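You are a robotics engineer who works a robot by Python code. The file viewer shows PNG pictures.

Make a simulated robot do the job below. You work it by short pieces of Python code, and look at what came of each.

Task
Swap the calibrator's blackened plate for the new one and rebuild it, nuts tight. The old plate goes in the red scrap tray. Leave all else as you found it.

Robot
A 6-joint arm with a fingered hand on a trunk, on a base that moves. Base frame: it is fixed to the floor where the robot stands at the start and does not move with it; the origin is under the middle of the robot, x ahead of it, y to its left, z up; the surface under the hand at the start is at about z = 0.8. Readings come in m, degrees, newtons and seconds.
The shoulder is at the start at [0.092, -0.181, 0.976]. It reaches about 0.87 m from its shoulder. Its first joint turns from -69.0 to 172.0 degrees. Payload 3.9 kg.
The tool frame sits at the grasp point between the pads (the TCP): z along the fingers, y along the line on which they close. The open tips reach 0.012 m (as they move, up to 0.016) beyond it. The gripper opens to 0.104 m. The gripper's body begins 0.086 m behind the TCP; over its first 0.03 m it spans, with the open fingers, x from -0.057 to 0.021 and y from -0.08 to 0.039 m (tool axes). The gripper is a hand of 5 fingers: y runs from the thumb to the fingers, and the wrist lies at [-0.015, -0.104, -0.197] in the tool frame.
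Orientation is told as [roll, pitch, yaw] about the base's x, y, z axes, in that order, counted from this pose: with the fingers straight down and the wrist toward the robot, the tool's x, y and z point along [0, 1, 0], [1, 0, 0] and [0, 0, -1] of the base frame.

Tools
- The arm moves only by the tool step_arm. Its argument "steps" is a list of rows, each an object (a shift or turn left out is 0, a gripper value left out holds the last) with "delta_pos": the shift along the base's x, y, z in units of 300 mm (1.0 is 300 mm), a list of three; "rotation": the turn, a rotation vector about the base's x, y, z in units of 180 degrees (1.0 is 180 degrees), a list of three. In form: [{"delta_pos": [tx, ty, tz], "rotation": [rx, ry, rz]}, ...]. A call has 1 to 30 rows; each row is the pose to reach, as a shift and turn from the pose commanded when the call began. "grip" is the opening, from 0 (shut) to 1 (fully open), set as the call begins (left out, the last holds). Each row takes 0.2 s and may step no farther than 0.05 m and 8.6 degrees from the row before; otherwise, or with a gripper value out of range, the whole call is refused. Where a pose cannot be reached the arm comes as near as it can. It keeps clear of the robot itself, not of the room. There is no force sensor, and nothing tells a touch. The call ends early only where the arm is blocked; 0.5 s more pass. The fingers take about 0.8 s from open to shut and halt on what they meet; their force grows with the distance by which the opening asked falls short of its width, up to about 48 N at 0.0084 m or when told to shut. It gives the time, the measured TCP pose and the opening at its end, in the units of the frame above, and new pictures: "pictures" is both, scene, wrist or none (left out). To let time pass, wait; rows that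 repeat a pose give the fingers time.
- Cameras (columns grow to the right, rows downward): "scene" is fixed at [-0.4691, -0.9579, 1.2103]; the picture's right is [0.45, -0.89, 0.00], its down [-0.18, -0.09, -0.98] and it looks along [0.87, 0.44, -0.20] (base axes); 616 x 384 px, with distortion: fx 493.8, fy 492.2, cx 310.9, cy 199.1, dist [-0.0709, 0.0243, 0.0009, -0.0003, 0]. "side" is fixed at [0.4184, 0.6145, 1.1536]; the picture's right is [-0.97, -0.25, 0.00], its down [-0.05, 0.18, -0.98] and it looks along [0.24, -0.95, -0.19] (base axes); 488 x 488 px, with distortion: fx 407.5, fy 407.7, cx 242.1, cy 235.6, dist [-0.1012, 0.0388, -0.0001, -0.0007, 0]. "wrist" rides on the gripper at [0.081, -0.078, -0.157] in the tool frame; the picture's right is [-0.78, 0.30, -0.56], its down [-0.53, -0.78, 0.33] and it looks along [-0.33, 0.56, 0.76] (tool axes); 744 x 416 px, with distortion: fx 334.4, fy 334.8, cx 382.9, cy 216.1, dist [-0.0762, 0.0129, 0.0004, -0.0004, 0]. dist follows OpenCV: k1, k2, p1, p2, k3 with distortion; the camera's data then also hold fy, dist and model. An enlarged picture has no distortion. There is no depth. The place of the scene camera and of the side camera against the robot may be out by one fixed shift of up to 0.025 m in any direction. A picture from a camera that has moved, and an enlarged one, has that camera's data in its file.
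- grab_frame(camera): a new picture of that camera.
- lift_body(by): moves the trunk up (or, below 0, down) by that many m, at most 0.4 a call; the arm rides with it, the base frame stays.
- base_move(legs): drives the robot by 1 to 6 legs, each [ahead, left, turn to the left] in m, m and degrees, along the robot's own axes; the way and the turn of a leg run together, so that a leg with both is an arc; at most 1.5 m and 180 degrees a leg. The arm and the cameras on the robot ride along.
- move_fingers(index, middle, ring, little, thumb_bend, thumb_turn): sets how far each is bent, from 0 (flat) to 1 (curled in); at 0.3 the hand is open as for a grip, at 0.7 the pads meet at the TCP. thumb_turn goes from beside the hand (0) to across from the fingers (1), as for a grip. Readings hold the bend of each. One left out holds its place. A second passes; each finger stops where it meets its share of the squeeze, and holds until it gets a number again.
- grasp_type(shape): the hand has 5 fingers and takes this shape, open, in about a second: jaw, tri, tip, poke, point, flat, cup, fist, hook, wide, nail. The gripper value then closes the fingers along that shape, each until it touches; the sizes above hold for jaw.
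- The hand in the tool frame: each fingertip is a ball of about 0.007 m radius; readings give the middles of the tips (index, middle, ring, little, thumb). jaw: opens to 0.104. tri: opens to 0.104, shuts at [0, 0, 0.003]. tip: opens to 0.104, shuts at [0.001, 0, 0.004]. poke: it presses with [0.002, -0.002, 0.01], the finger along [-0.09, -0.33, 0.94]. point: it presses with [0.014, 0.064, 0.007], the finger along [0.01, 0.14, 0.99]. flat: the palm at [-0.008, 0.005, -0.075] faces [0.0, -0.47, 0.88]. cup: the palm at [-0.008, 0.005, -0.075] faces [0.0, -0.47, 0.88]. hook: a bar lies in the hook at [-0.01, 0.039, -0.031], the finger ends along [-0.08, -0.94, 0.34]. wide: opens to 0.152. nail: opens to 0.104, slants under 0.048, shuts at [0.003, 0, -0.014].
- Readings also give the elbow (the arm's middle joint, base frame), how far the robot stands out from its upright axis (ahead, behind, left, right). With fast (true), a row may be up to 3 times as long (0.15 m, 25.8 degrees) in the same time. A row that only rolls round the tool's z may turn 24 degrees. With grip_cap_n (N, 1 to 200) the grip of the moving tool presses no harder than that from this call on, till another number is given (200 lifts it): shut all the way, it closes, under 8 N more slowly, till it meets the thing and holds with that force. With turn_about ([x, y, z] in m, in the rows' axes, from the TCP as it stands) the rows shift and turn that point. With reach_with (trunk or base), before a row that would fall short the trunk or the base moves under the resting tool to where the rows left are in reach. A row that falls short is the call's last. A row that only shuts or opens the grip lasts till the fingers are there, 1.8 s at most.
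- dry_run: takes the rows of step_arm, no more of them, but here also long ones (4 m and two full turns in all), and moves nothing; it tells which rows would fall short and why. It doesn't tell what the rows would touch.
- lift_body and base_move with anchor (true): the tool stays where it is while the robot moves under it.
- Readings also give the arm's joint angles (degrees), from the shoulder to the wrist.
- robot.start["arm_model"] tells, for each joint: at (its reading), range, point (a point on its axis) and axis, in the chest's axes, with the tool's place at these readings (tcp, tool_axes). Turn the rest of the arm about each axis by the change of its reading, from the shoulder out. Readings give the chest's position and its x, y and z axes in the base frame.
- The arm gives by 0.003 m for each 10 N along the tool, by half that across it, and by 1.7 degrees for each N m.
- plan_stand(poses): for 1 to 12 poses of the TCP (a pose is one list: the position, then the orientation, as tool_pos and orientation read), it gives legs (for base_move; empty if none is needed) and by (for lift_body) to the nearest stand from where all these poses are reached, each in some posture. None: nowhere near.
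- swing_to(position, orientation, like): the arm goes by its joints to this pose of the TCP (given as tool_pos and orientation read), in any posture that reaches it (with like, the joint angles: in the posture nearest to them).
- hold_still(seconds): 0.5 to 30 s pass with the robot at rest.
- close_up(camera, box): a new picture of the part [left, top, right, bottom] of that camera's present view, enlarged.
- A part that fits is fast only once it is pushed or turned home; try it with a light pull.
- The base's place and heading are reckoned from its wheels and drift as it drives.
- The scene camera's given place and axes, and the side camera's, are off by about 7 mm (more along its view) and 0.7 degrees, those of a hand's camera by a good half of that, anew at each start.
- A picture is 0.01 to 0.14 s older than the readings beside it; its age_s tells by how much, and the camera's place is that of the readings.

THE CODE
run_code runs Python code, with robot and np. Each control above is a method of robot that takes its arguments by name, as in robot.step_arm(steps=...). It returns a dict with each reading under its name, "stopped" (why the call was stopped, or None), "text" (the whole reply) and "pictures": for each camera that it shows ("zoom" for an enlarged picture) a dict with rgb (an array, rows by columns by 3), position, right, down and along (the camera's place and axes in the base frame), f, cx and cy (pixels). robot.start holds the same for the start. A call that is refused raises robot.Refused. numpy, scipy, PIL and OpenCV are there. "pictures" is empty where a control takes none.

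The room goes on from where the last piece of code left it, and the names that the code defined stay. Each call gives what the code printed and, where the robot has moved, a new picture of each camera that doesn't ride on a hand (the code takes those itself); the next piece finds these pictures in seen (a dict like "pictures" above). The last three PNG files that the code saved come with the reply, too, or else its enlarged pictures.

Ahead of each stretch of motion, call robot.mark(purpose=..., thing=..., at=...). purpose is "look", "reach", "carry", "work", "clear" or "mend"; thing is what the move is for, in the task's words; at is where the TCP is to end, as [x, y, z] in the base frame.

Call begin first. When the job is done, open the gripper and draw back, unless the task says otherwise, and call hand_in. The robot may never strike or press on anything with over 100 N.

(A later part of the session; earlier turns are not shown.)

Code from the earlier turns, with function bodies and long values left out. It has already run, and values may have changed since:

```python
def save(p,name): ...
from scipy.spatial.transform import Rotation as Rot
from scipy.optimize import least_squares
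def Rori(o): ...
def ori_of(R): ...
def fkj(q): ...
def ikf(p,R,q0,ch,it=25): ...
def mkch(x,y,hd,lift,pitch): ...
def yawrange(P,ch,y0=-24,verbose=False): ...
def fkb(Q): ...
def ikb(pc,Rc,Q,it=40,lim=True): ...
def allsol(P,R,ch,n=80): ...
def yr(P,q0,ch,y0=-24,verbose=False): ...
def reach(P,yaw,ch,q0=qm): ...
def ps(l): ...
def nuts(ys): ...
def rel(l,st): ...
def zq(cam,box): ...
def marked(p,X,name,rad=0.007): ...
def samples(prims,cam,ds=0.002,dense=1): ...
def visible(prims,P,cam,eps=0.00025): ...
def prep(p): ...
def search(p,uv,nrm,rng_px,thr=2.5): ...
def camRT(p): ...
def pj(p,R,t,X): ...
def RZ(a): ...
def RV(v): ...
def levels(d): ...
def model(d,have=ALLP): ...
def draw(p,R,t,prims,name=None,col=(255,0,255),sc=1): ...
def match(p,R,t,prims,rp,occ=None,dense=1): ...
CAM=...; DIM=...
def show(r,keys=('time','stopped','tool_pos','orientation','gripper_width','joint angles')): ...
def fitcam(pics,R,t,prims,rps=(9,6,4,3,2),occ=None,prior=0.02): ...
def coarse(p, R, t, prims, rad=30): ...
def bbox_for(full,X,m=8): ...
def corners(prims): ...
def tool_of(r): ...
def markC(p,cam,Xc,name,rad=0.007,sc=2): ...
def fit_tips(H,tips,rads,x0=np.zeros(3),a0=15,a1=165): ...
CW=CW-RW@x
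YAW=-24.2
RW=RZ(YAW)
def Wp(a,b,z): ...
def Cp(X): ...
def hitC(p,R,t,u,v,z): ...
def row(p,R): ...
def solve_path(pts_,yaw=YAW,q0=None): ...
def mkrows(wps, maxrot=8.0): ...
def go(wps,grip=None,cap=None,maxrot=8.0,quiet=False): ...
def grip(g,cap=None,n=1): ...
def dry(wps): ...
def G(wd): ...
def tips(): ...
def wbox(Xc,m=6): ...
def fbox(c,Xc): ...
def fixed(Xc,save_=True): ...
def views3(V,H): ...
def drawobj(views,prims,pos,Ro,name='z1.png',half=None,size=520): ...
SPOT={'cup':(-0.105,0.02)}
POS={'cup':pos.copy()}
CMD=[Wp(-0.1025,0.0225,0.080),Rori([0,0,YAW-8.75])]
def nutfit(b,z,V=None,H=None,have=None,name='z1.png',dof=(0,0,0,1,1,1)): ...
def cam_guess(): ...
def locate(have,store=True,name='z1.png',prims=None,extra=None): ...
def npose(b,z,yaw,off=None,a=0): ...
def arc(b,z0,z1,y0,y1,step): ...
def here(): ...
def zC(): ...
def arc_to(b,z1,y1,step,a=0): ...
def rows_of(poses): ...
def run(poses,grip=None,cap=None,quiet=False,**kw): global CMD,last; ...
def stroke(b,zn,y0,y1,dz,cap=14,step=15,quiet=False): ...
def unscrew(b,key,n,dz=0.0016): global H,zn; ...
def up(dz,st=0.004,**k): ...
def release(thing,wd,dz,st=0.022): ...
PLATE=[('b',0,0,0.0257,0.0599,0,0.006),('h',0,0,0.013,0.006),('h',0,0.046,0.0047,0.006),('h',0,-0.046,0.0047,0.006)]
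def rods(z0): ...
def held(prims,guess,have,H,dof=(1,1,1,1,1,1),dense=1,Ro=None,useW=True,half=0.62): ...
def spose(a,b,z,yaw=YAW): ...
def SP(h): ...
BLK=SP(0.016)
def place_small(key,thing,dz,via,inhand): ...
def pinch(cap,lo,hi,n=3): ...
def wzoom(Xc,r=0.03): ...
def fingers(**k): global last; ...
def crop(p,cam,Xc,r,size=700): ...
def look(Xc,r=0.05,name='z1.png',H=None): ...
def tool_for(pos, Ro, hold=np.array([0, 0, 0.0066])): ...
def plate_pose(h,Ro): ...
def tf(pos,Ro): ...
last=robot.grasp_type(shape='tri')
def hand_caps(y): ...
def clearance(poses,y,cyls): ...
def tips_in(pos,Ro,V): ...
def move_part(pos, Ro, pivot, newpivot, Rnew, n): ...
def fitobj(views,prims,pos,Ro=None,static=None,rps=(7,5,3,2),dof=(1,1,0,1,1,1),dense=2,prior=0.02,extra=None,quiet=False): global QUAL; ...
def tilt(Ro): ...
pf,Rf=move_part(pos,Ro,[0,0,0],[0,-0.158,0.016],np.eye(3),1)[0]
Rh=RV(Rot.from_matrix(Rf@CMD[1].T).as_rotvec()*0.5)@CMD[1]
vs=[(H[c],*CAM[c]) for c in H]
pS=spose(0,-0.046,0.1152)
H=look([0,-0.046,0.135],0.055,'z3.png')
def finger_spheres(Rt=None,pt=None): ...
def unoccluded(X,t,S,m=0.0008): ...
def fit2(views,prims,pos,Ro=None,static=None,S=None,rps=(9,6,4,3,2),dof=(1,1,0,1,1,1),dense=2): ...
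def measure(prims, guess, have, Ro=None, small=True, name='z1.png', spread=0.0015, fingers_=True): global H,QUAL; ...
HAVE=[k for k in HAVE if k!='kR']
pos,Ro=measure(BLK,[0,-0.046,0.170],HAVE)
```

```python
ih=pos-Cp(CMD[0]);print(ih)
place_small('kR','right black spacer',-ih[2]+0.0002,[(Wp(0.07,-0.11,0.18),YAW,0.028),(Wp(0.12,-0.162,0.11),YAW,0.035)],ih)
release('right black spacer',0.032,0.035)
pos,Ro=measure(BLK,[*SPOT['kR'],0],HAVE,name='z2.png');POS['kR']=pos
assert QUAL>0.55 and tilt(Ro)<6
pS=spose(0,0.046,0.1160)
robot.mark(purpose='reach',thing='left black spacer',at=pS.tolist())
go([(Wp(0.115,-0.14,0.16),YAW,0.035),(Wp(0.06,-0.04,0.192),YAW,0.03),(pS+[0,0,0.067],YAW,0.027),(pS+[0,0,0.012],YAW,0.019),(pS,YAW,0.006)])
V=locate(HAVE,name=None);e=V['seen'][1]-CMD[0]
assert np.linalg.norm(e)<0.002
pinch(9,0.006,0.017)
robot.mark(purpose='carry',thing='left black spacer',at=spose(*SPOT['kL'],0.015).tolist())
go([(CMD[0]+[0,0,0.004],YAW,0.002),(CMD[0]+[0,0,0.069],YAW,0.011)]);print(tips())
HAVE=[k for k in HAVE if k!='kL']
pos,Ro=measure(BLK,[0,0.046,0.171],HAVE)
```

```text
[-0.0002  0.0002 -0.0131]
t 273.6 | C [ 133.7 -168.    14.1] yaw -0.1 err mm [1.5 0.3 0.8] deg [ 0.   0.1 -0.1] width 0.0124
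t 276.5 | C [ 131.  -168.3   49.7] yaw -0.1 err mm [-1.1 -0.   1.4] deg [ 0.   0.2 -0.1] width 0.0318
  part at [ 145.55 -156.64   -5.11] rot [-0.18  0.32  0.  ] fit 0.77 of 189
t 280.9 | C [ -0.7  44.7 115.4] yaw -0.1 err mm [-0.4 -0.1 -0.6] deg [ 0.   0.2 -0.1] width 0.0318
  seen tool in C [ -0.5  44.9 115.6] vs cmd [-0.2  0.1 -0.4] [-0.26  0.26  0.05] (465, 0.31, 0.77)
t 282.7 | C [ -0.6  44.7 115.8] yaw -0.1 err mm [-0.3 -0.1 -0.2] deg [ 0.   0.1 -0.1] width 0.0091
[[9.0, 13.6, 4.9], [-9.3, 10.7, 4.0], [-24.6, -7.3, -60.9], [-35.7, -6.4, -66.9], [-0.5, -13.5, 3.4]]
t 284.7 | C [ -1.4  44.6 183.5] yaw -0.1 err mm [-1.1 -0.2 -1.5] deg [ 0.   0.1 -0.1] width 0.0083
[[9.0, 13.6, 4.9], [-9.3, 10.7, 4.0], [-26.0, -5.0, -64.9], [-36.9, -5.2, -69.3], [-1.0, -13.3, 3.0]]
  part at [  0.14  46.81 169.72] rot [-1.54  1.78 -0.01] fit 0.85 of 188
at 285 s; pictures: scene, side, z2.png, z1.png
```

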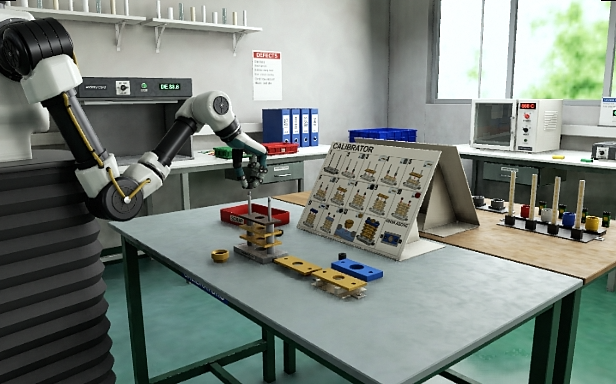

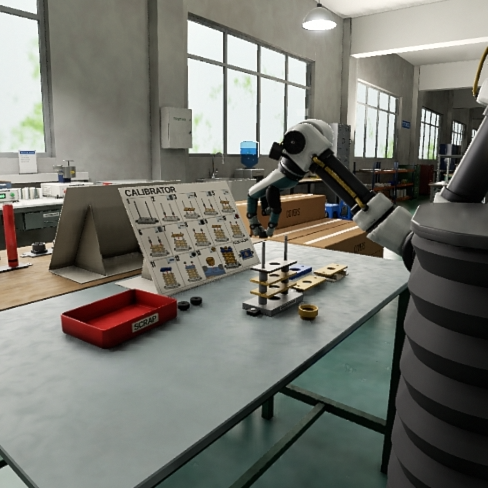

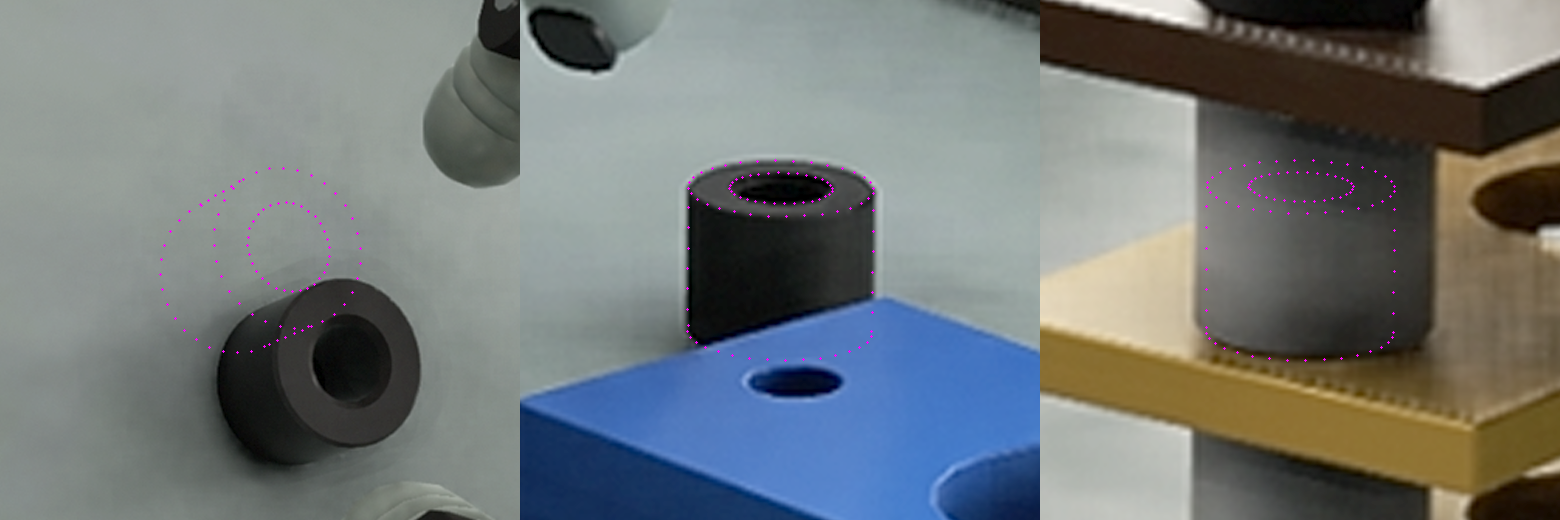

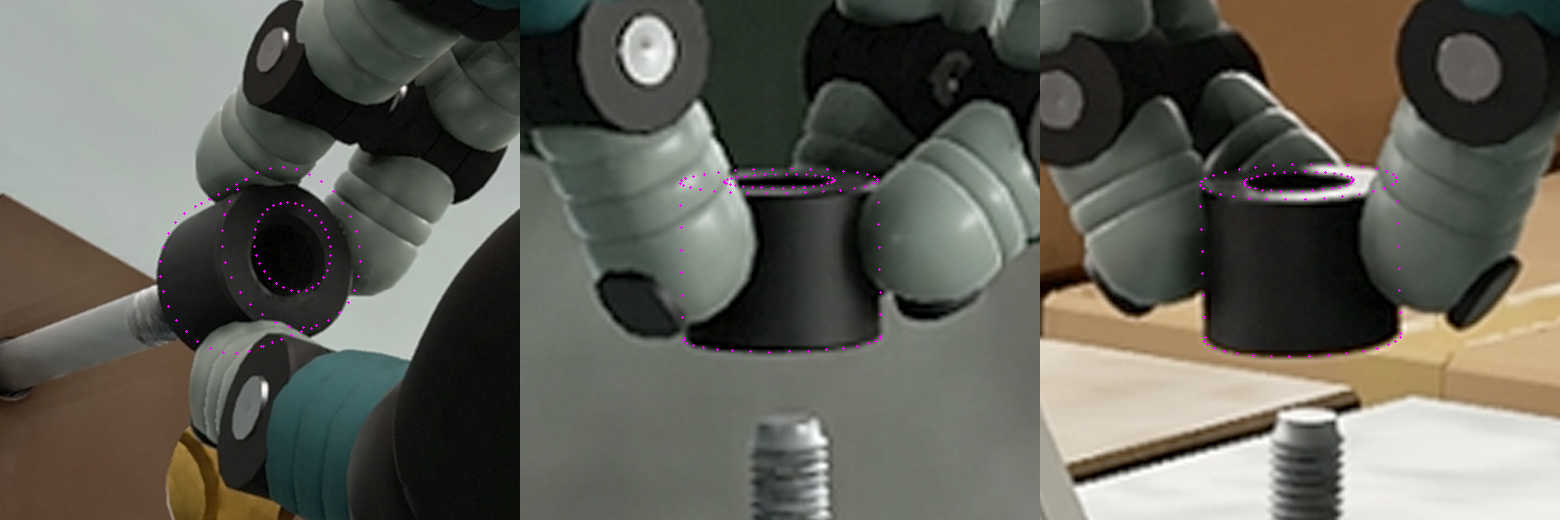

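```python
ih=pos-Cp(CMD[0]);print(ih)
place_small('kL','left black spacer',-ih[2]+0.0002,[(Wp(0.055,-0.04,0.19),YAW,0.028),(Wp(0.074,-0.16,0.16),YAW,0.032),(Wp(0.076,-0.17,0.09),YAW,0.035)],ih)
release('left black spacer',0.032,0.04)
def on_table(prims,ab,name='z1.png',z=0):
    p=wzoom([ab[0],ab[1],0.01],0.035);R,t=cam_guess();Hh=fixed([ab[0],ab[1],0.01],False);st=model(DIM,HAVE)
    out={}
    for nm,vs in(('scene',[(Hh['scene'],*CAM['scene'])]),('side',[(Hh['side'],*CAM['side'])]),('wrist',[(p,R,t)])):
        best=max((fit2(vs,prims,[ab[0]+d[0]*0.0015,ab[1]+d[1]*0.0015,z-0.00015],None,st,finger_spheres(),dof=(0,0,0,1,1,0),rps=(7,5,3,2)) for d in((0,0),(1,0),(-1,0),(0,1),(0,-1))),key=lambda r:r[2])
        print('  ',nm,(best[0]*1e3).round(1),'fit %.2f of %d'%best[2:]);out[nm]=best
    drawobj([(p,R,t)]+[(Hh[c],*CAM[c]) for c in Hh],prims,out['scene'][0],np.eye(3),name,half=1.6)
    return out
o=on_table(BLK,SPOT['kL']);POS['kL']=o['scene'][0]
o=on_table(BLK,SPOT['kR'],'z2.png');POS['kR']=o['scene'][0]
```

```text
[ 0.0004  0.002  -0.0153]
t 288.5 | C [  75.6 -170.2   16.4] yaw -0.1 err mm [-0.  -0.2  0.9] deg [ 0.   0.1 -0.1] width 0.0083
t 290.6 | C [  74.5 -171.3   54. ] yaw -0.1 err mm [-1.  -1.3 -1.5] deg [ 0.   0.2 -0.1] width 0.0327
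   scene [  74.8 -167.8   -0.2] fit 0.89 of 188
   side [  75.7 -169.7   -0.2] fit 0.90 of 10
   wrist [  75.1 -167.9   -0.2] fit 0.66 of 186
   scene [ 135.  -168.    -0.2] fit 0.75 of 189
   side [ 130.2 -169.4   -0.2] fit 1.00 of 1
   wrist [ 135.2 -168.3   -0.2] fit 0.67 of 113
at 291 s; pictures: scene, side, z1.png, z2.png
```

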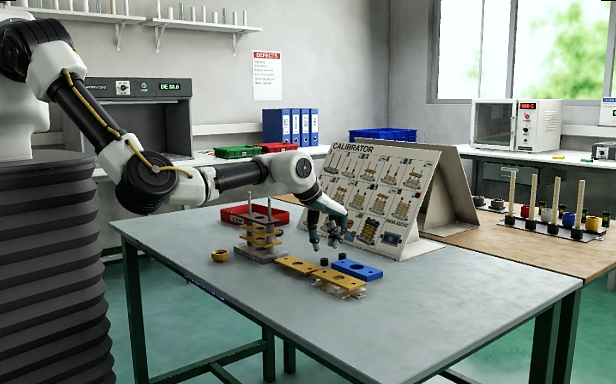

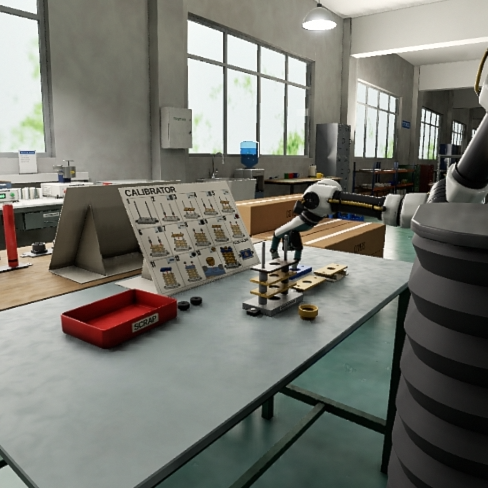

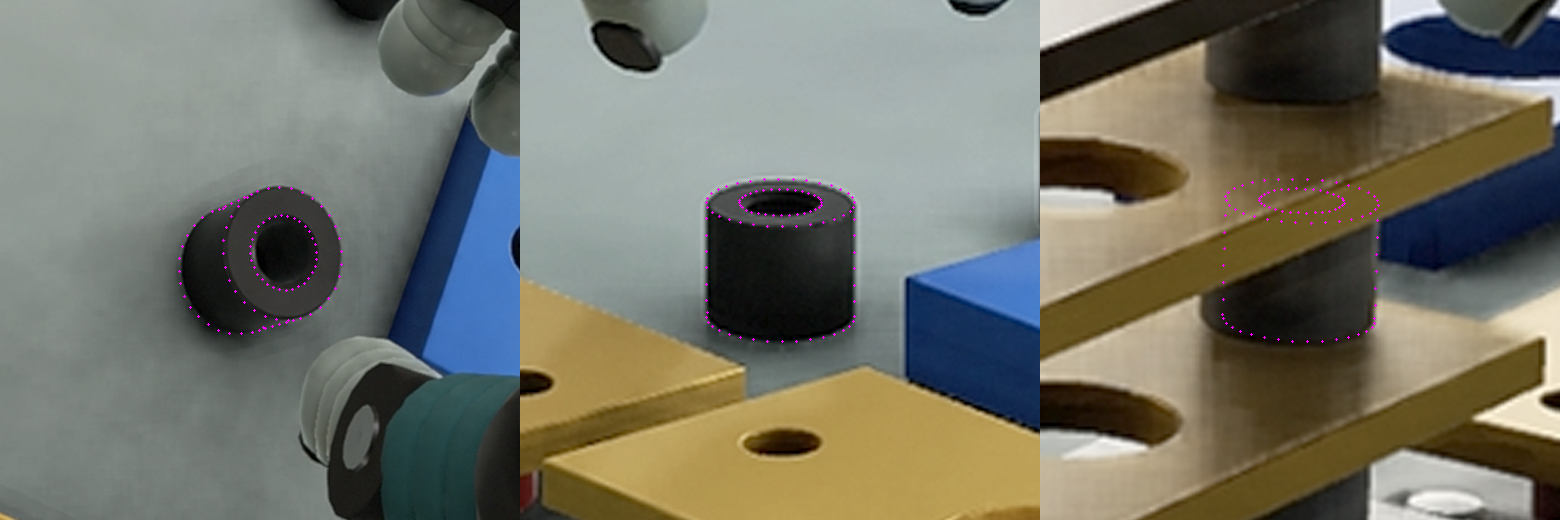

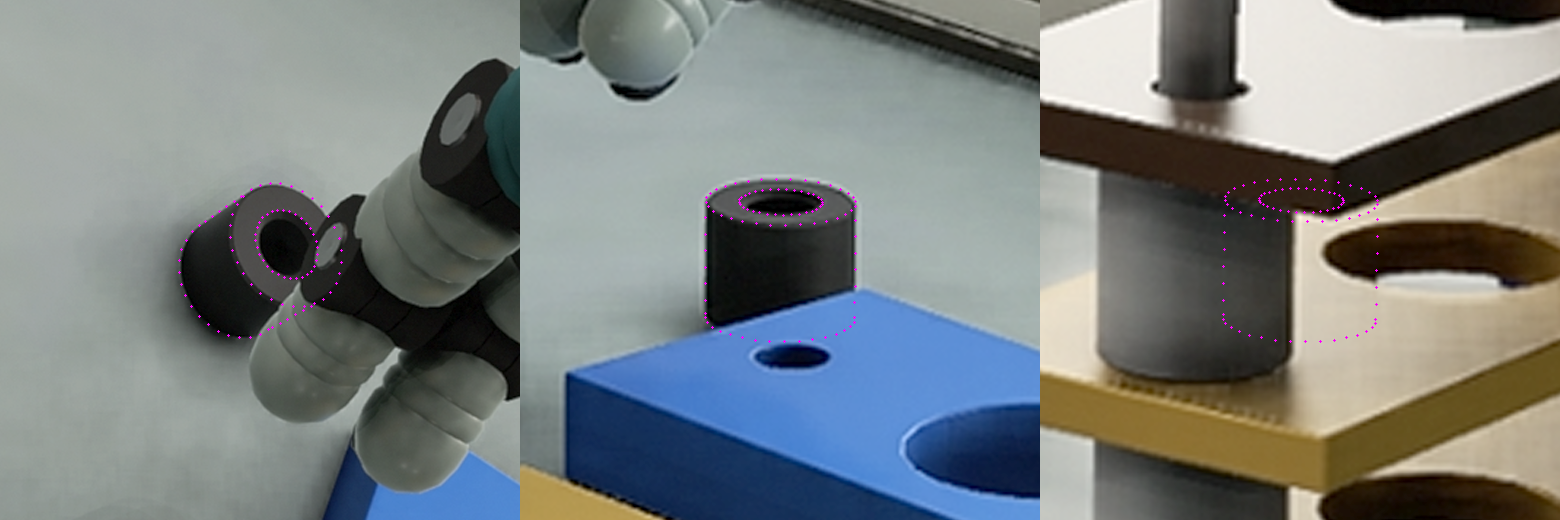

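```python
pP=Wp(0,0.004,0.0996)
robot.mark(purpose='reach',thing='blackened plate',at=pP.tolist())
last=robot.grasp_type(shape='jaw');print(tips())
def GJ(wd): return wd/0.104
go([(Wp(0.07,-0.15,0.16),YAW,0.035),(Wp(0.04,-0.07,0.192),YAW,0.03),(Wp(0,0.004,0.182),YAW,0.025),(pP+[0,0,0.014],YAW,0.018),(pP,YAW,0.007)],grip=GJ(0.066),cap=25);print(tips())
V=locate(HAVE,name='z1.png');H=look([0,0,0.125],0.07,'z2.png')
tips_all=lambda pos,Ro,Rt,pt:(((np.array(last['fingertips'])@Rt.T+pt-CW)@RW-pos)@Ro*1e3).round(1).tolist()
pos,Ro=measure(PLATE,[0,0,0.094],[],small=False,name=None,fingers_=False)
print(tips_all(pos,Ro,*V['seen']))
```

```text
[[5.7, 58.3, 3.5], [-9.7, 57.3, 4.7], [-28.3, 52.2, 0.7], [-43.2, 47.0, -14.5], [-0.1, -58.6, 2.4]]
t 296.3 | C [-0.1  2.5 99.3] yaw -0.1 err mm [-0.1 -1.5 -0.3] deg [ 0.   0.2 -0.1] width 0.0656
[[5.6, 40.0, 3.5], [-11.1, 40.2, 5.1], [-27.2, 40.5, -0.3], [-42.4, 39.1, -11.0], [0.9, -40.6, 3.4]]
  seen tool in C [ 0.4  3.9 99. ] vs cmd [ 0.4 -0.1 -0.6] [-0.23  0.32  0.03] (382, 0.3, 0.79)
  part at [-0.03 -0.   94.2 ] rot [-0.05 -0.02  0.12] fit 0.80 of 433
[[40.4, 9.5, 1.1], [40.6, -7.2, -0.5], [40.9, -23.3, 5.0], [39.5, -38.5, 15.7], [-40.2, 4.9, 1.7]]
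at 296 s; pictures: scene, side, z1.png, z2.png
```

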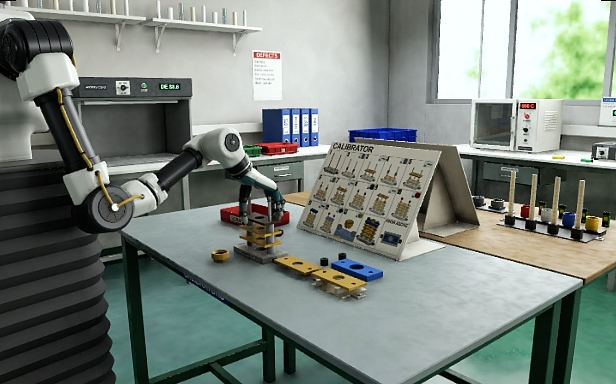

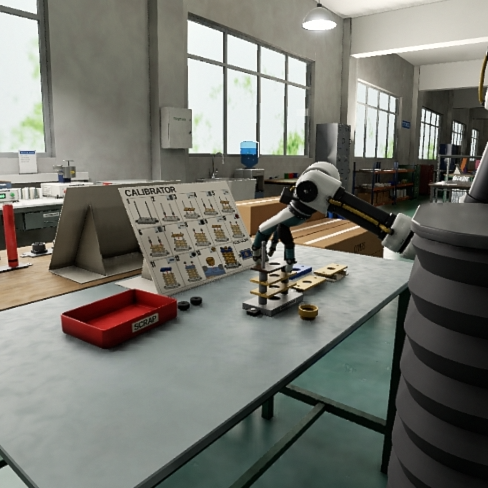

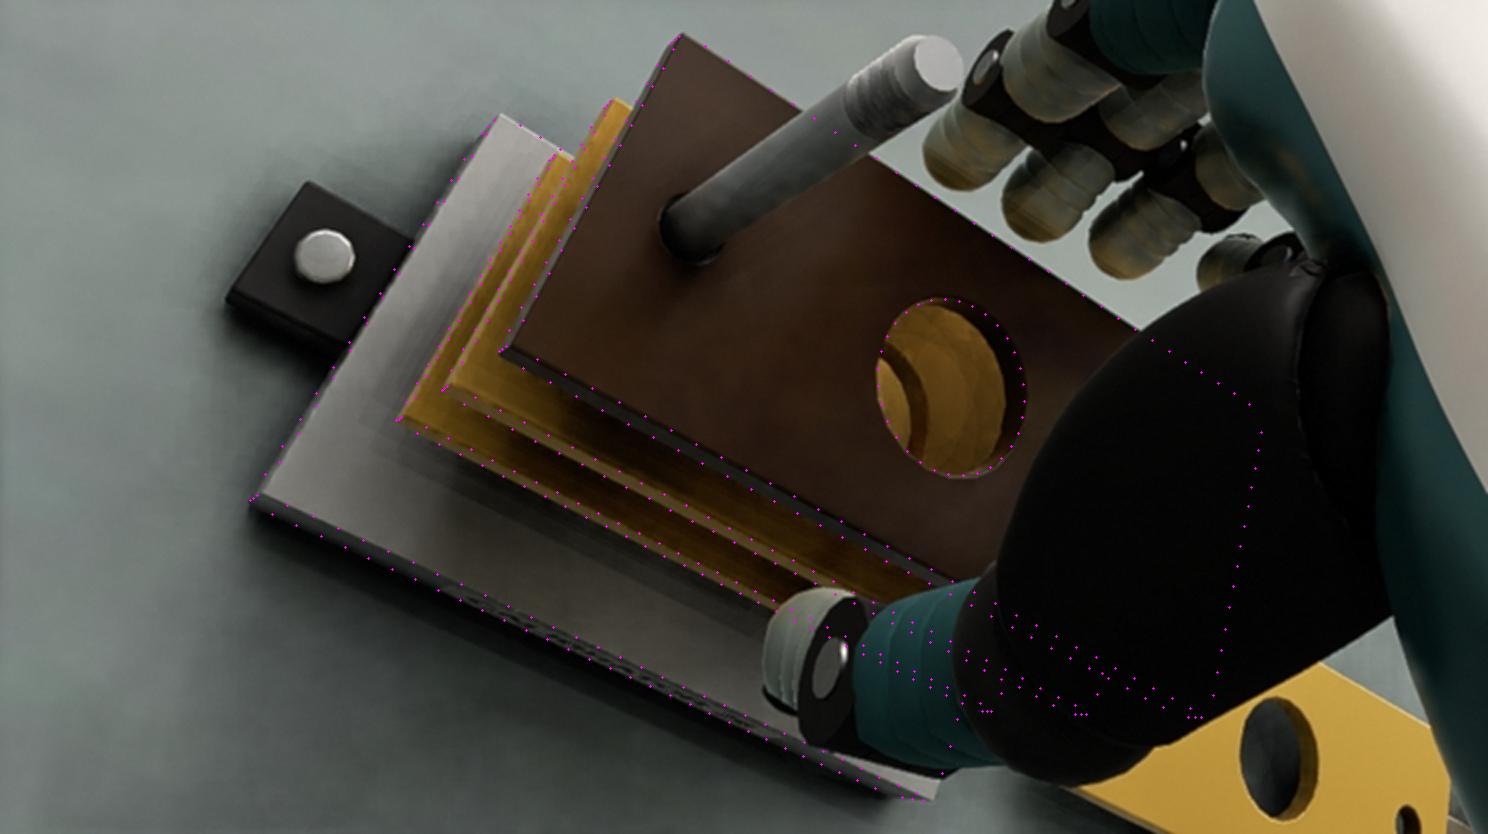

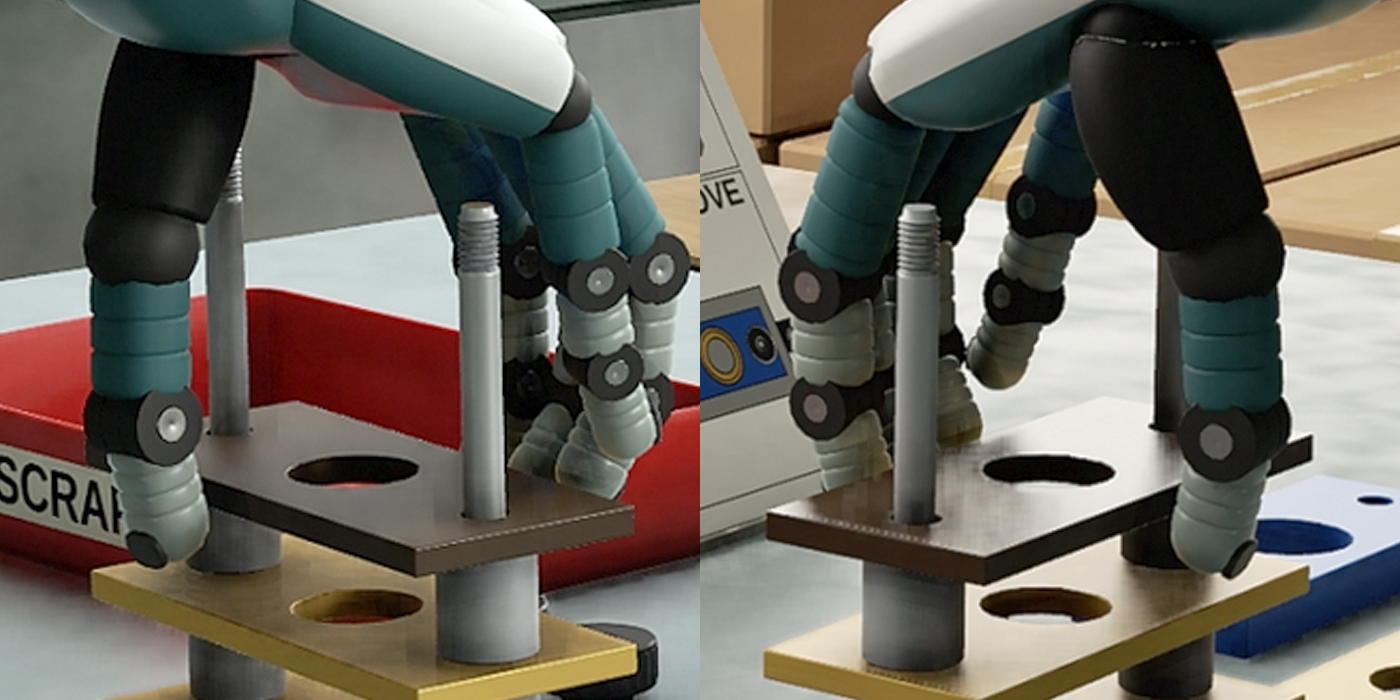

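```python
HAVE=[]
run([(CMD[0]+[0,0,0.0008],CMD[1])]*4,grip=GJ(0.043),cap=25);print(tips(),last['bend'])
pos,Ro=measure(PLATE,[0,0,0.094],[],small=False,name='z1.png',fingers_=False)
V=locate(['p3'],name=None);print(tips_all(pos,Ro,*V['seen']));H=look([0,0,0.125],0.07,'z2.png')
```

```text
t 298.3 | C [ 0.   4.3 99.6] yaw -0.1 err mm [ 0.   0.3 -0.8] deg [ 0.   0.1 -0.1] width 0.0457
[[6.0, 30.8, 4.5], [-11.5, 31.2, 3.8], [-27.4, 31.6, 0.1], [-42.3, 27.2, -12.5], [0.0, -32.5, 3.0]] [0.52, 0.51, 0.52, 0.57, 0.54, 1.0]
  part at [-0.22  0.3  94.19] rot [-0.03  0.02 -0.46] fit 0.77 of 434
  seen tool in C [ 0.5  3.4 99.6] vs cmd [ 0.5 -0.6 -0.8] [0.34 0.28 0.18] (382, 0.34, 0.74)
[[31.4, 9.5, 0.8], [32.0, -8.0, 1.4], [32.6, -23.9, 4.9], [28.4, -39.0, 17.5], [-31.8, 2.7, 2.5]]
at 298 s; pictures: scene, side, z1.png, z2.png
```

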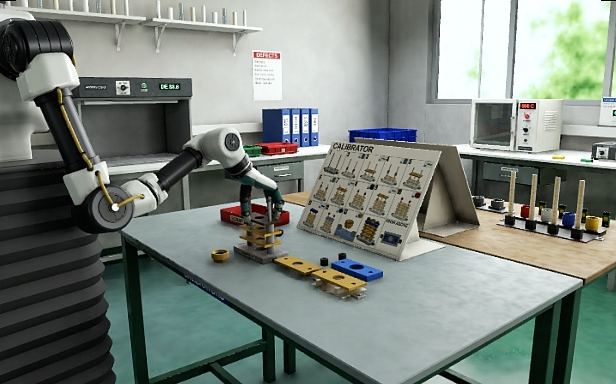

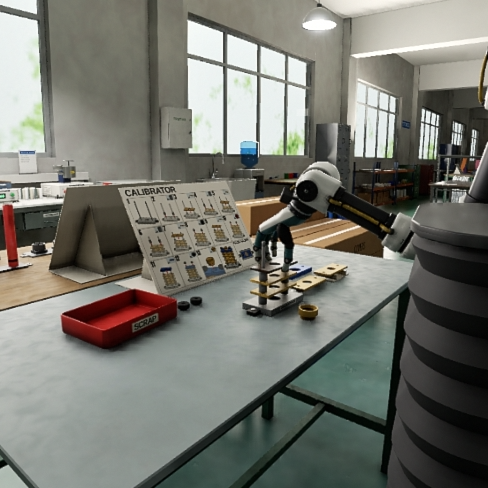

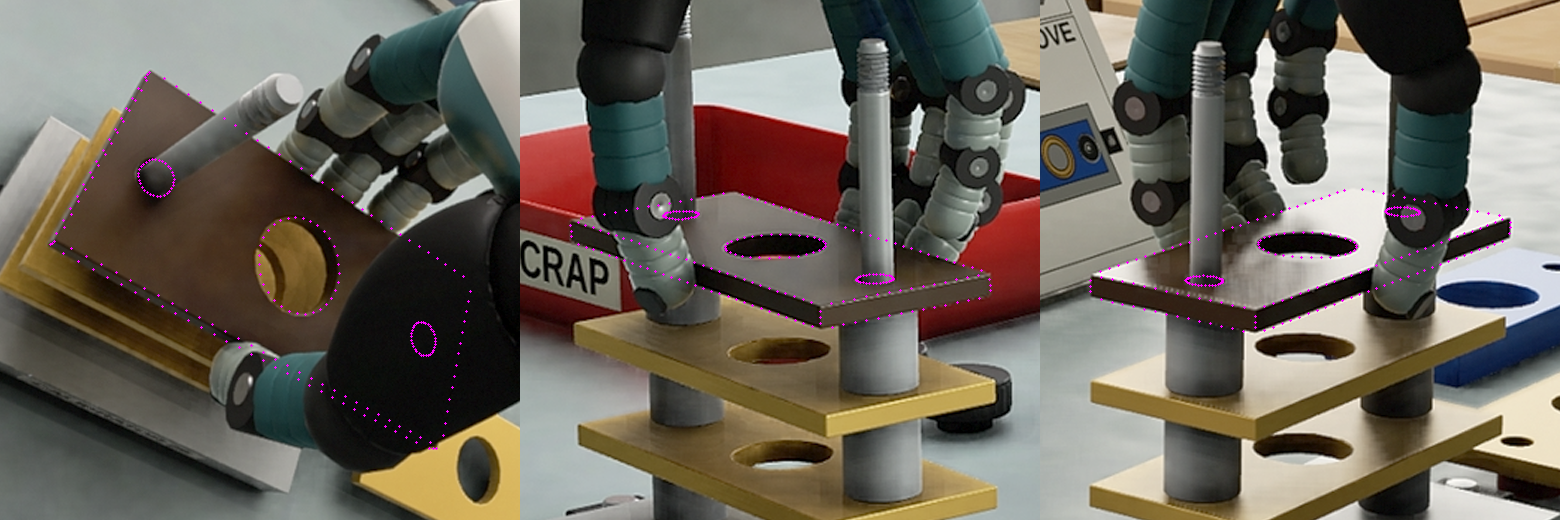

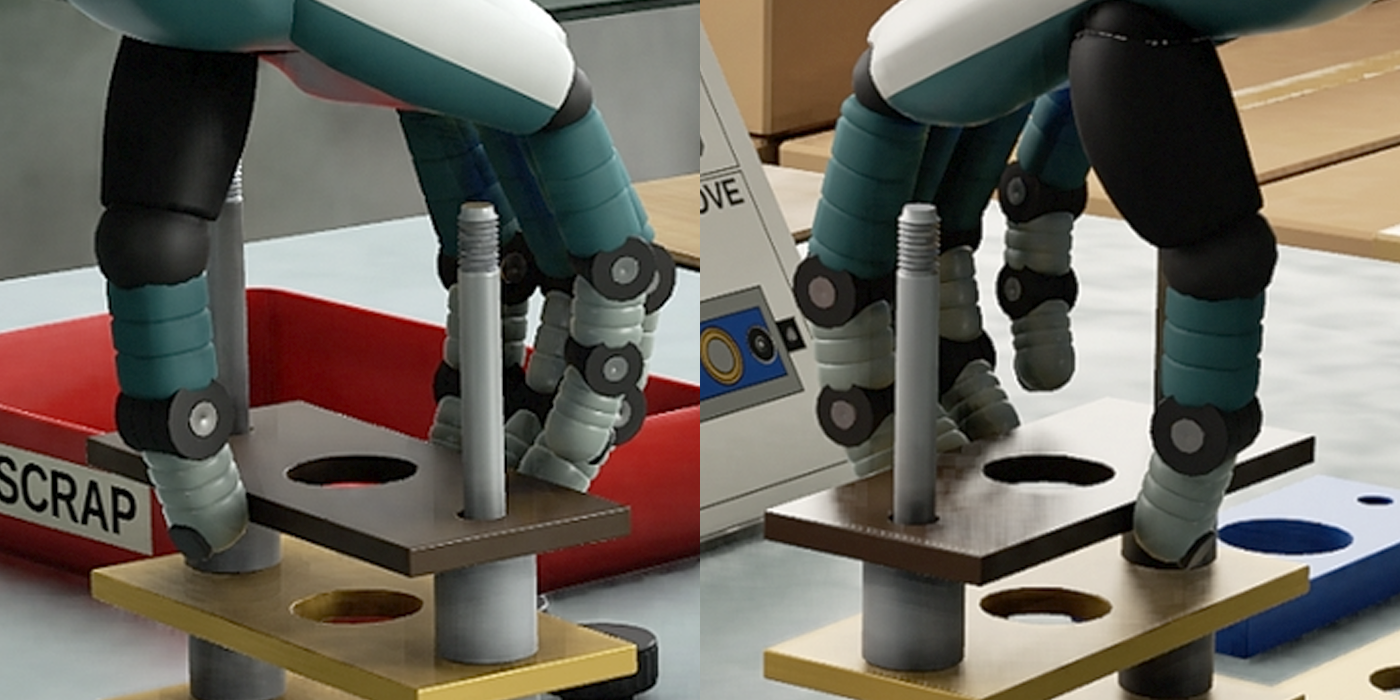

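```python
def holes(pos,Ro): return ((pos+Ro@[0,.046,.003])*1e3).round(1),((pos+Ro@[0,-.046,.003])*1e3).round(1)
def slide(pos,Ro,z,step=0.005,gain=1.0,level=True):
    # move the held plate's underside to z, centred on the rods and square to them
    n=max(2,int(np.ceil(abs(z-pos[2])/step)));Rn=RV(-gain*Rot.from_matrix(Ro).as_rotvec()*([1,1,1] if level else [0,0,1]))@Ro
    tg=np.array([pos[0]*(1-gain),pos[1]*(1-gain),pos[2]]);m=min(2,n);first=move_part(pos,Ro,[0,0,0],tg,Rn,m)
    return [(first[min(k,m-1)][0]+[0,0,(z-pos[2])*(k+1)/n],first[min(k,m-1)][1]) for k in range(n)]
robot.mark(purpose='carry',thing='blackened plate',at=Wp(0.175,0.28,0.02).tolist())
for z in(0.106,0.130):
    run(slide(pos,Ro,z,0.004 if z<0.11 else 0.006));print(tips())
    pos,Ro=measure(PLATE,[0,0,z],[],small=False,fingers_=False);print('  holes',*holes(pos,Ro))
    assert QUAL>0.6 and tilt(Ro)<2.5 and abs(pos[2]-z)<0.002
```

```text
t 299.4 | C [  0.2   3.8 112.1] yaw 0.5 err mm [ 0.   0.1 -0.1] deg [0.06 0.22 0.04] width 0.0443
[[6.0, 30.8, 4.5], [-11.5, 31.2, 3.8], [-27.6, 32.2, 0.1], [-41.9, 25.6, -12.2], [0.0, -32.5, 3.0]]
  part at [  0.08   0.56 105.71] rot [0.14 0.22 0.04] fit 0.79 of 435
  holes [  0.1  46.5 108.8] [  0.1 -45.5 108.6]
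t 300.9 | C [  0.3   3.4 137.5] yaw 0.5 err mm [0.2 0.2 1. ] deg [0.01 0.24 0.08] width 0.0445
[[6.0, 30.8, 4.5], [-11.5, 31.2, 3.8], [-27.6, 32.2, 0.1], [-41.9, 25.6, -12.2], [0.0, -32.5, 3.0]]
  part at [ -0.43   0.35 130.01] rot [-0.27 -0.31  0.35] fit 0.75 of 434
  holes [ -0.7  46.4 132.8] [ -0.2 -45.6 133.2]
at 301 s; pictures: scene, side, z1.png
```

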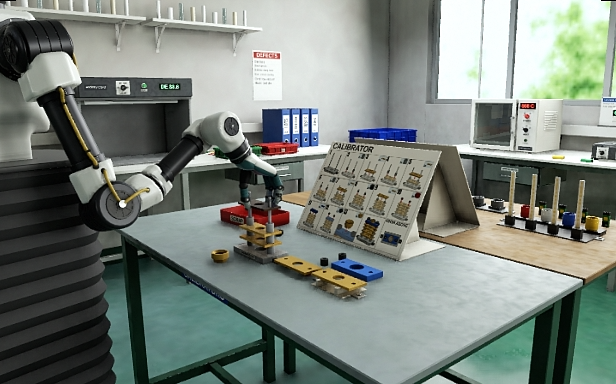

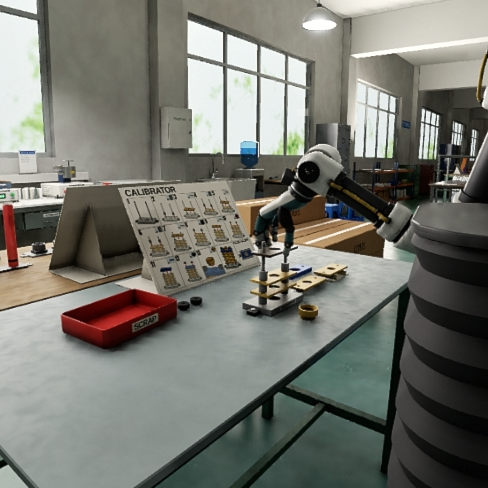

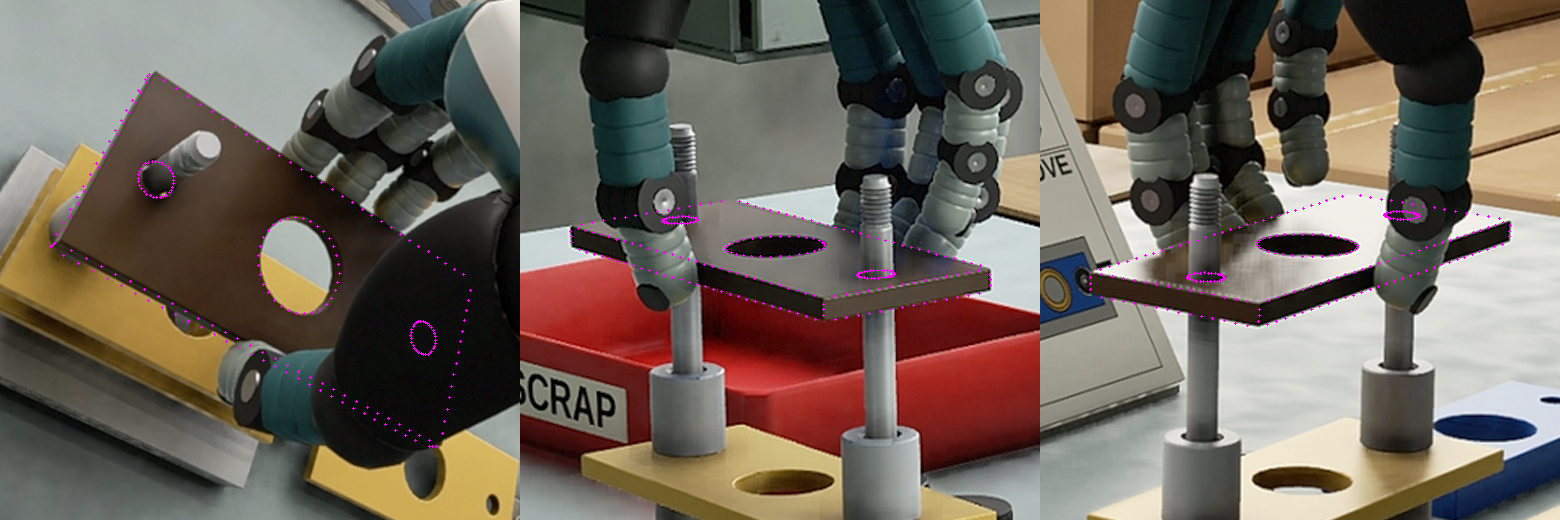

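```python
run(slide(pos,Ro,0.177,0.007));print(tips())
pos,Ro=measure(PLATE,[0,0,0.177],[],small=False,fingers_=False);print('  holes',*holes(pos,Ro))
IH_OLD=(Cp(CMD[0])-pos,ori_of(CMD[1]),Ro.copy());print(IH_OLD[:2])
for (a,b,yw) in[(0.18,0.285,5),(0.178,0.275,15),(0.175,0.275,25),(0.18,0.27,35)]:
    r=robot.dry_run(steps=rows_of([(Wp(0.1,0.1,0.19),Rori([0,0,YAW+yw/2])),(Wp(a,b,0.1),Rori([0,0,YAW+yw])),(Wp(a,b,0.016),Rori([0,0,YAW+yw]))]));print(a,b,yw,r['text'].split('\n')[0])
```

```text
t 302.7 | C [  0.4   3.  183.7] yaw 0.1 err mm [-0.1  0.3  0.2] deg [-0.26 -0.07  0.03] width 0.0445
[[6.0, 30.8, 4.5], [-11.5, 31.2, 3.8], [-27.6, 32.2, 0.1], [-41.9, 25.6, -12.2], [0.0, -32.5, 3.0]]
  part at [  0.37  -0.36 177.05] rot [-0.22 -0.25 -0.58] fit 0.81 of 474
  holes [  0.8  45.6 179.9] [ -0.1 -46.3 180.2]
(array([0.0002, 0.0031, 0.0064]), array([  0.1619,   0.0698, -24.1294]))
0.18 0.285 5 would fall short: row 3 (row 3: joint 3 at its end (1 is at the shoulder); short by 0.053 m and 0.0 degrees; the last pose is in reach with the trunk moved by -0.15 m; with reach_with the robot looks for a place from which the rows are in reach)
0.178 0.275 15 would fall short: row 3 (row 3: the arm is stretched; short by 0.038 m and 0.0 degrees; the last pose is in reach with the trunk moved by -0.1 m; with reach_with the robot looks for a place from which the rows are in reach)
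0.175 0.275 25 would fall short: row 3 (row 3: the arm is stretched; short by 0.032 m and 0.0 degrees; the last pose is in reach with the trunk moved by -0.1 m; with reach_with the robot looks for a place from which the rows are in reach)
0.18 0.27 35 would fall short: row 3 (row 3: the arm is stretched; short by 0.055 m and 0.0 degrees; the last pose is in reach with the trunk moved by -0.15 m; with reach_with the robot looks for a place from which the rows are in reach)
at 303 s; pictures: scene, side, z1.png
```

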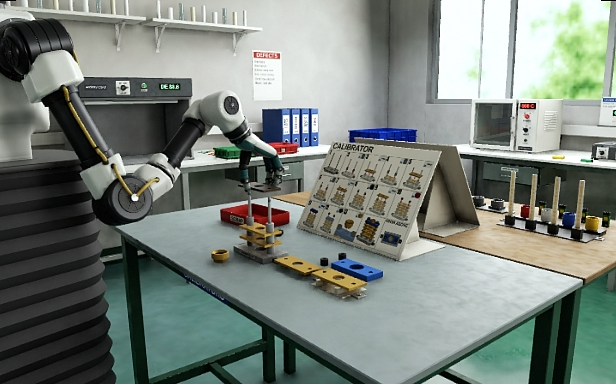

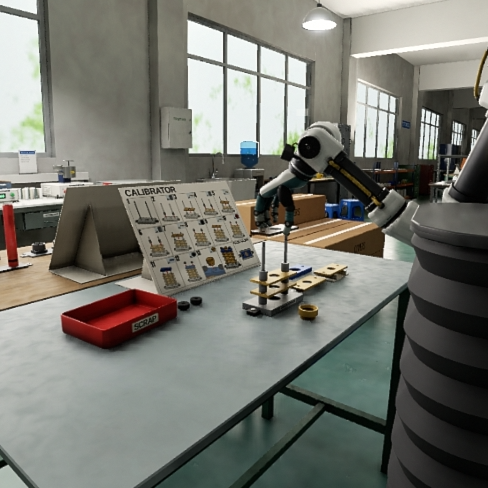

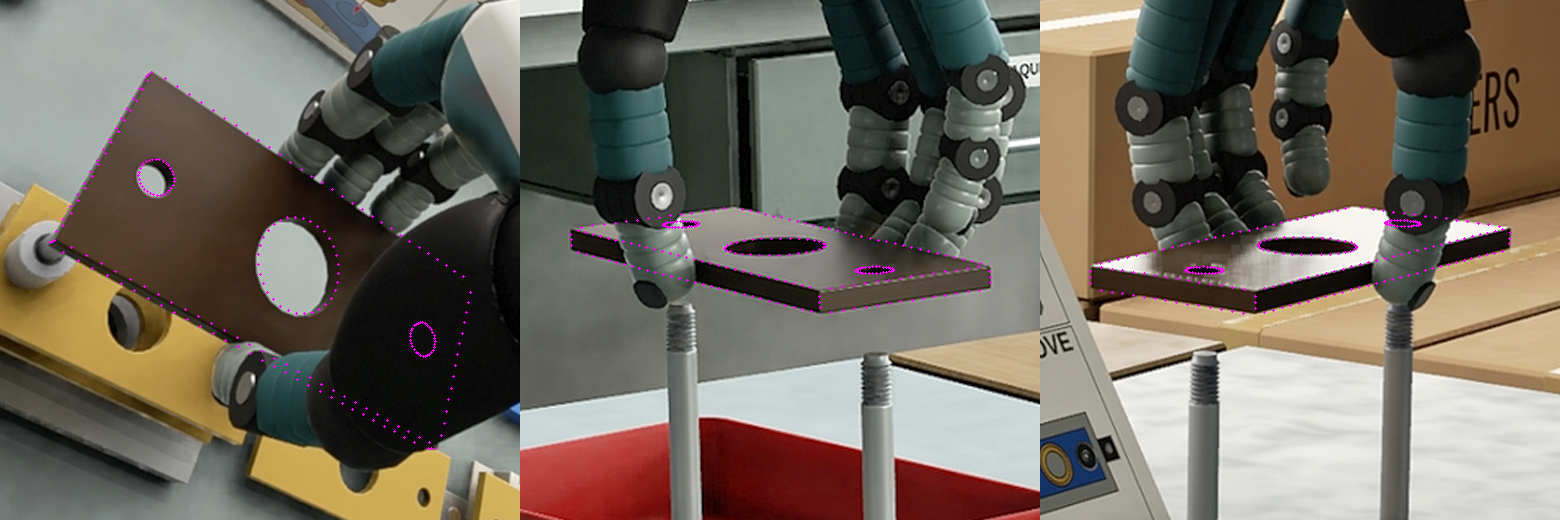

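```python
pT_=Wp(0.179,0.288,0.148);YT=YAW+10
robot.mark(purpose='carry',thing='blackened plate, to the scrap tray',at=(pT_-[0,0,0.131]).tolist())
go([(Wp(0.03,0.02,0.194),YAW,0.018),(Wp(0.12,0.14,0.19),YAW+6,0.03),(Wp(0.172,0.27,0.16),YT,0.03),(pT_,YT,0.012)])
H=fixed([0.18,0.29,0.08],False)
save(robot.grab_frame(camera='wrist')['pictures']['wrist'],'z2.png')
r=robot.lift_body(by=-0.10);last=r;print(r['text'])
print(Cp(r['tool_pos']))
H=fixed([0.18,0.29,0.03],True)
save(robot.grab_frame(camera='wrist')['pictures']['wrist'],'z1.png')
```

```text
t 306.9 | C [178.9 288.3 148.3] yaw 9.7 err mm [-0.1  0.3  0.3] deg [-0.02  0.1  -0.3 ] width 0.0446
time: 308.8
tool_pos: [0.8526, -0.1025, 0.8482]
orientation: [0.0, 0.2, -14.4]
gripper_width: 0.0445
shape: jaw
bend: [0.52, 0.52, 0.53, 0.57, 0.52, 1.0]
fingertips: [[0.0048, 0.0299, 0.0038], [-0.0115, 0.0312, 0.0038], [-0.027, 0.0305, 0.0003], [-0.0419, 0.0256, -0.0122], [0.0, -0.0325, 0.003]]
joint angles: [53.2, -16.9, 0.0, 48.8, -20.2, -63.7, 15.2]
elbow: [0.4467, -0.0319, 1.0161]
trunk travel left (down, up): [-0.305, 0.152]
robot x, y, heading: [0.1798, 0.113, -11.8]
stands out: [0.766, 0.311, 0.284, 0.286]
chest position: [0.1704, 0.1116, 1.2003]
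chest axes: [[0.977, -0.2033, -0.0643], [0.2038, 0.979, 0.0011], [0.0627, -0.0142, 0.9979]]
[0.1778 0.2874 0.0493]
at 309 s; pictures: scene, side, z2.png, z3.png, z1.png
```

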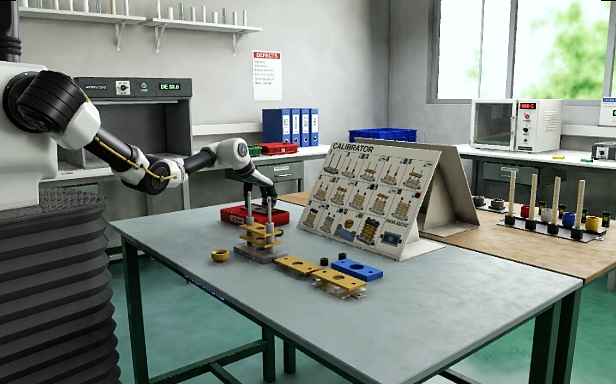

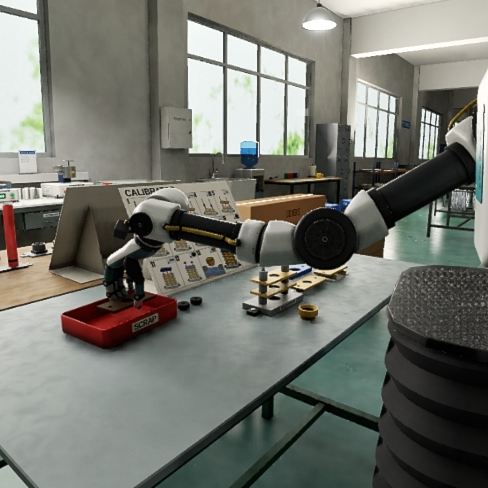

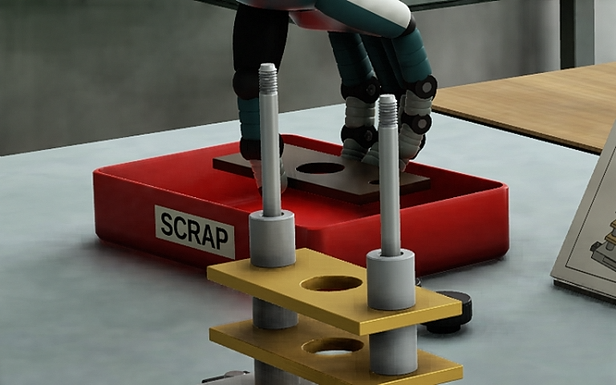

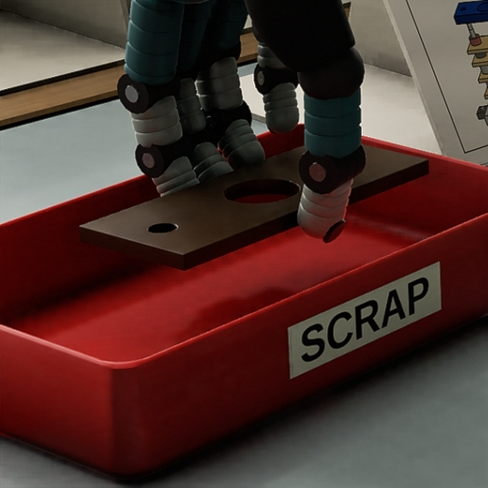

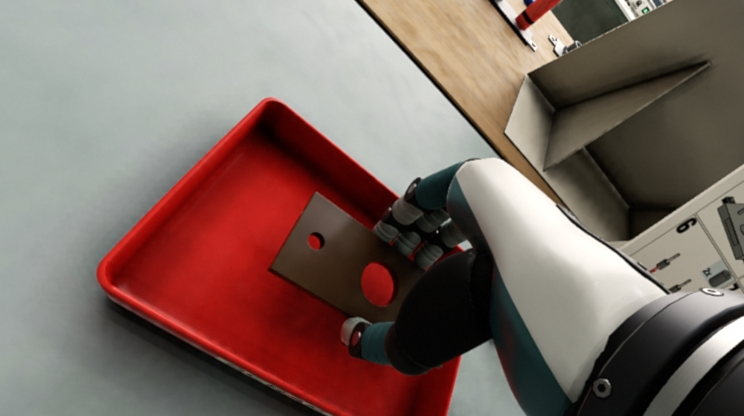

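```python
CMD=[pT_-[0,0,0.0995],Rori([0,0,YT])]
w=robot.grab_frame(camera='wrist')['pictures']['wrist'];R,t=cam_guess()
print([(hitC(w,R,t,u,v,0.034)*1e3).round(0) for u,v in((97,272),(271,97),(466,345),(200,345),(330,413),(330,155))])
print('side',[(hitC(H['side'],*CAM['side'],u,v,0.034)*1e3).round(0) for u,v in((118,366),(440,158),(487,220),(300,128))])
go([(Wp(0.180,0.297,0.028),YT-2,0.008),(Wp(0.180,0.297,0.0180),YT-2,0.004)])
H=fixed([0.18,0.29,0.02],False);save(H['side'],'z2.png')
p=CMD[0].copy();robot.mark(purpose='clear',thing='blackened plate',at=(p+[0,0,0.145]).tolist())
run(here()*2+mkrows([(p+[0,0,0.01],CMD[1],0.01),(p+[0,0,0.045],CMD[1],0.018)]),grip=GJ(0.066))
r=robot.lift_body(by=0.10);last=r;print(Cp(r['tool_pos']),r['orientation'],r['trunk travel left (down, up)'])
H=fixed([0.18,0.29,0.02],False);save(H['side'],'z3.png')
save(robot.grab_frame(camera='wrist')['pictures']['wrist'],'z1.png')
```

```text
[array([101., 394.,  34.]), array([237., 407.,  34.]), array([192., 196.,  34.]), array([101., 341.,  34.]), array([108., 268.,  34.]), array([235., 354.,  34.])]
side [array([113., 387.,  34.]), array([188., 194.,  34.]), array([122., 228.,  34.]), array([262., 206.,  34.])]
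t 310.5 | C [179.3 296.4  17.8] yaw 8.1 err mm [-0.7 -0.6 -0.2] deg [ 0.11 -0.09  0.1 ] width 0.0445
t 312.6 | C [179.4 296.5  63.3] yaw 8.0 err mm [-0.6 -0.5  0.3] deg [ 0.13 -0.18  0.  ] width 0.0681
[0.1792 0.2971 0.161 ] [0.1, 0.0, -16.2] [-0.405, 0.052]
at 314 s; pictures: scene, side, z2.png, z3.png, z1.png
```

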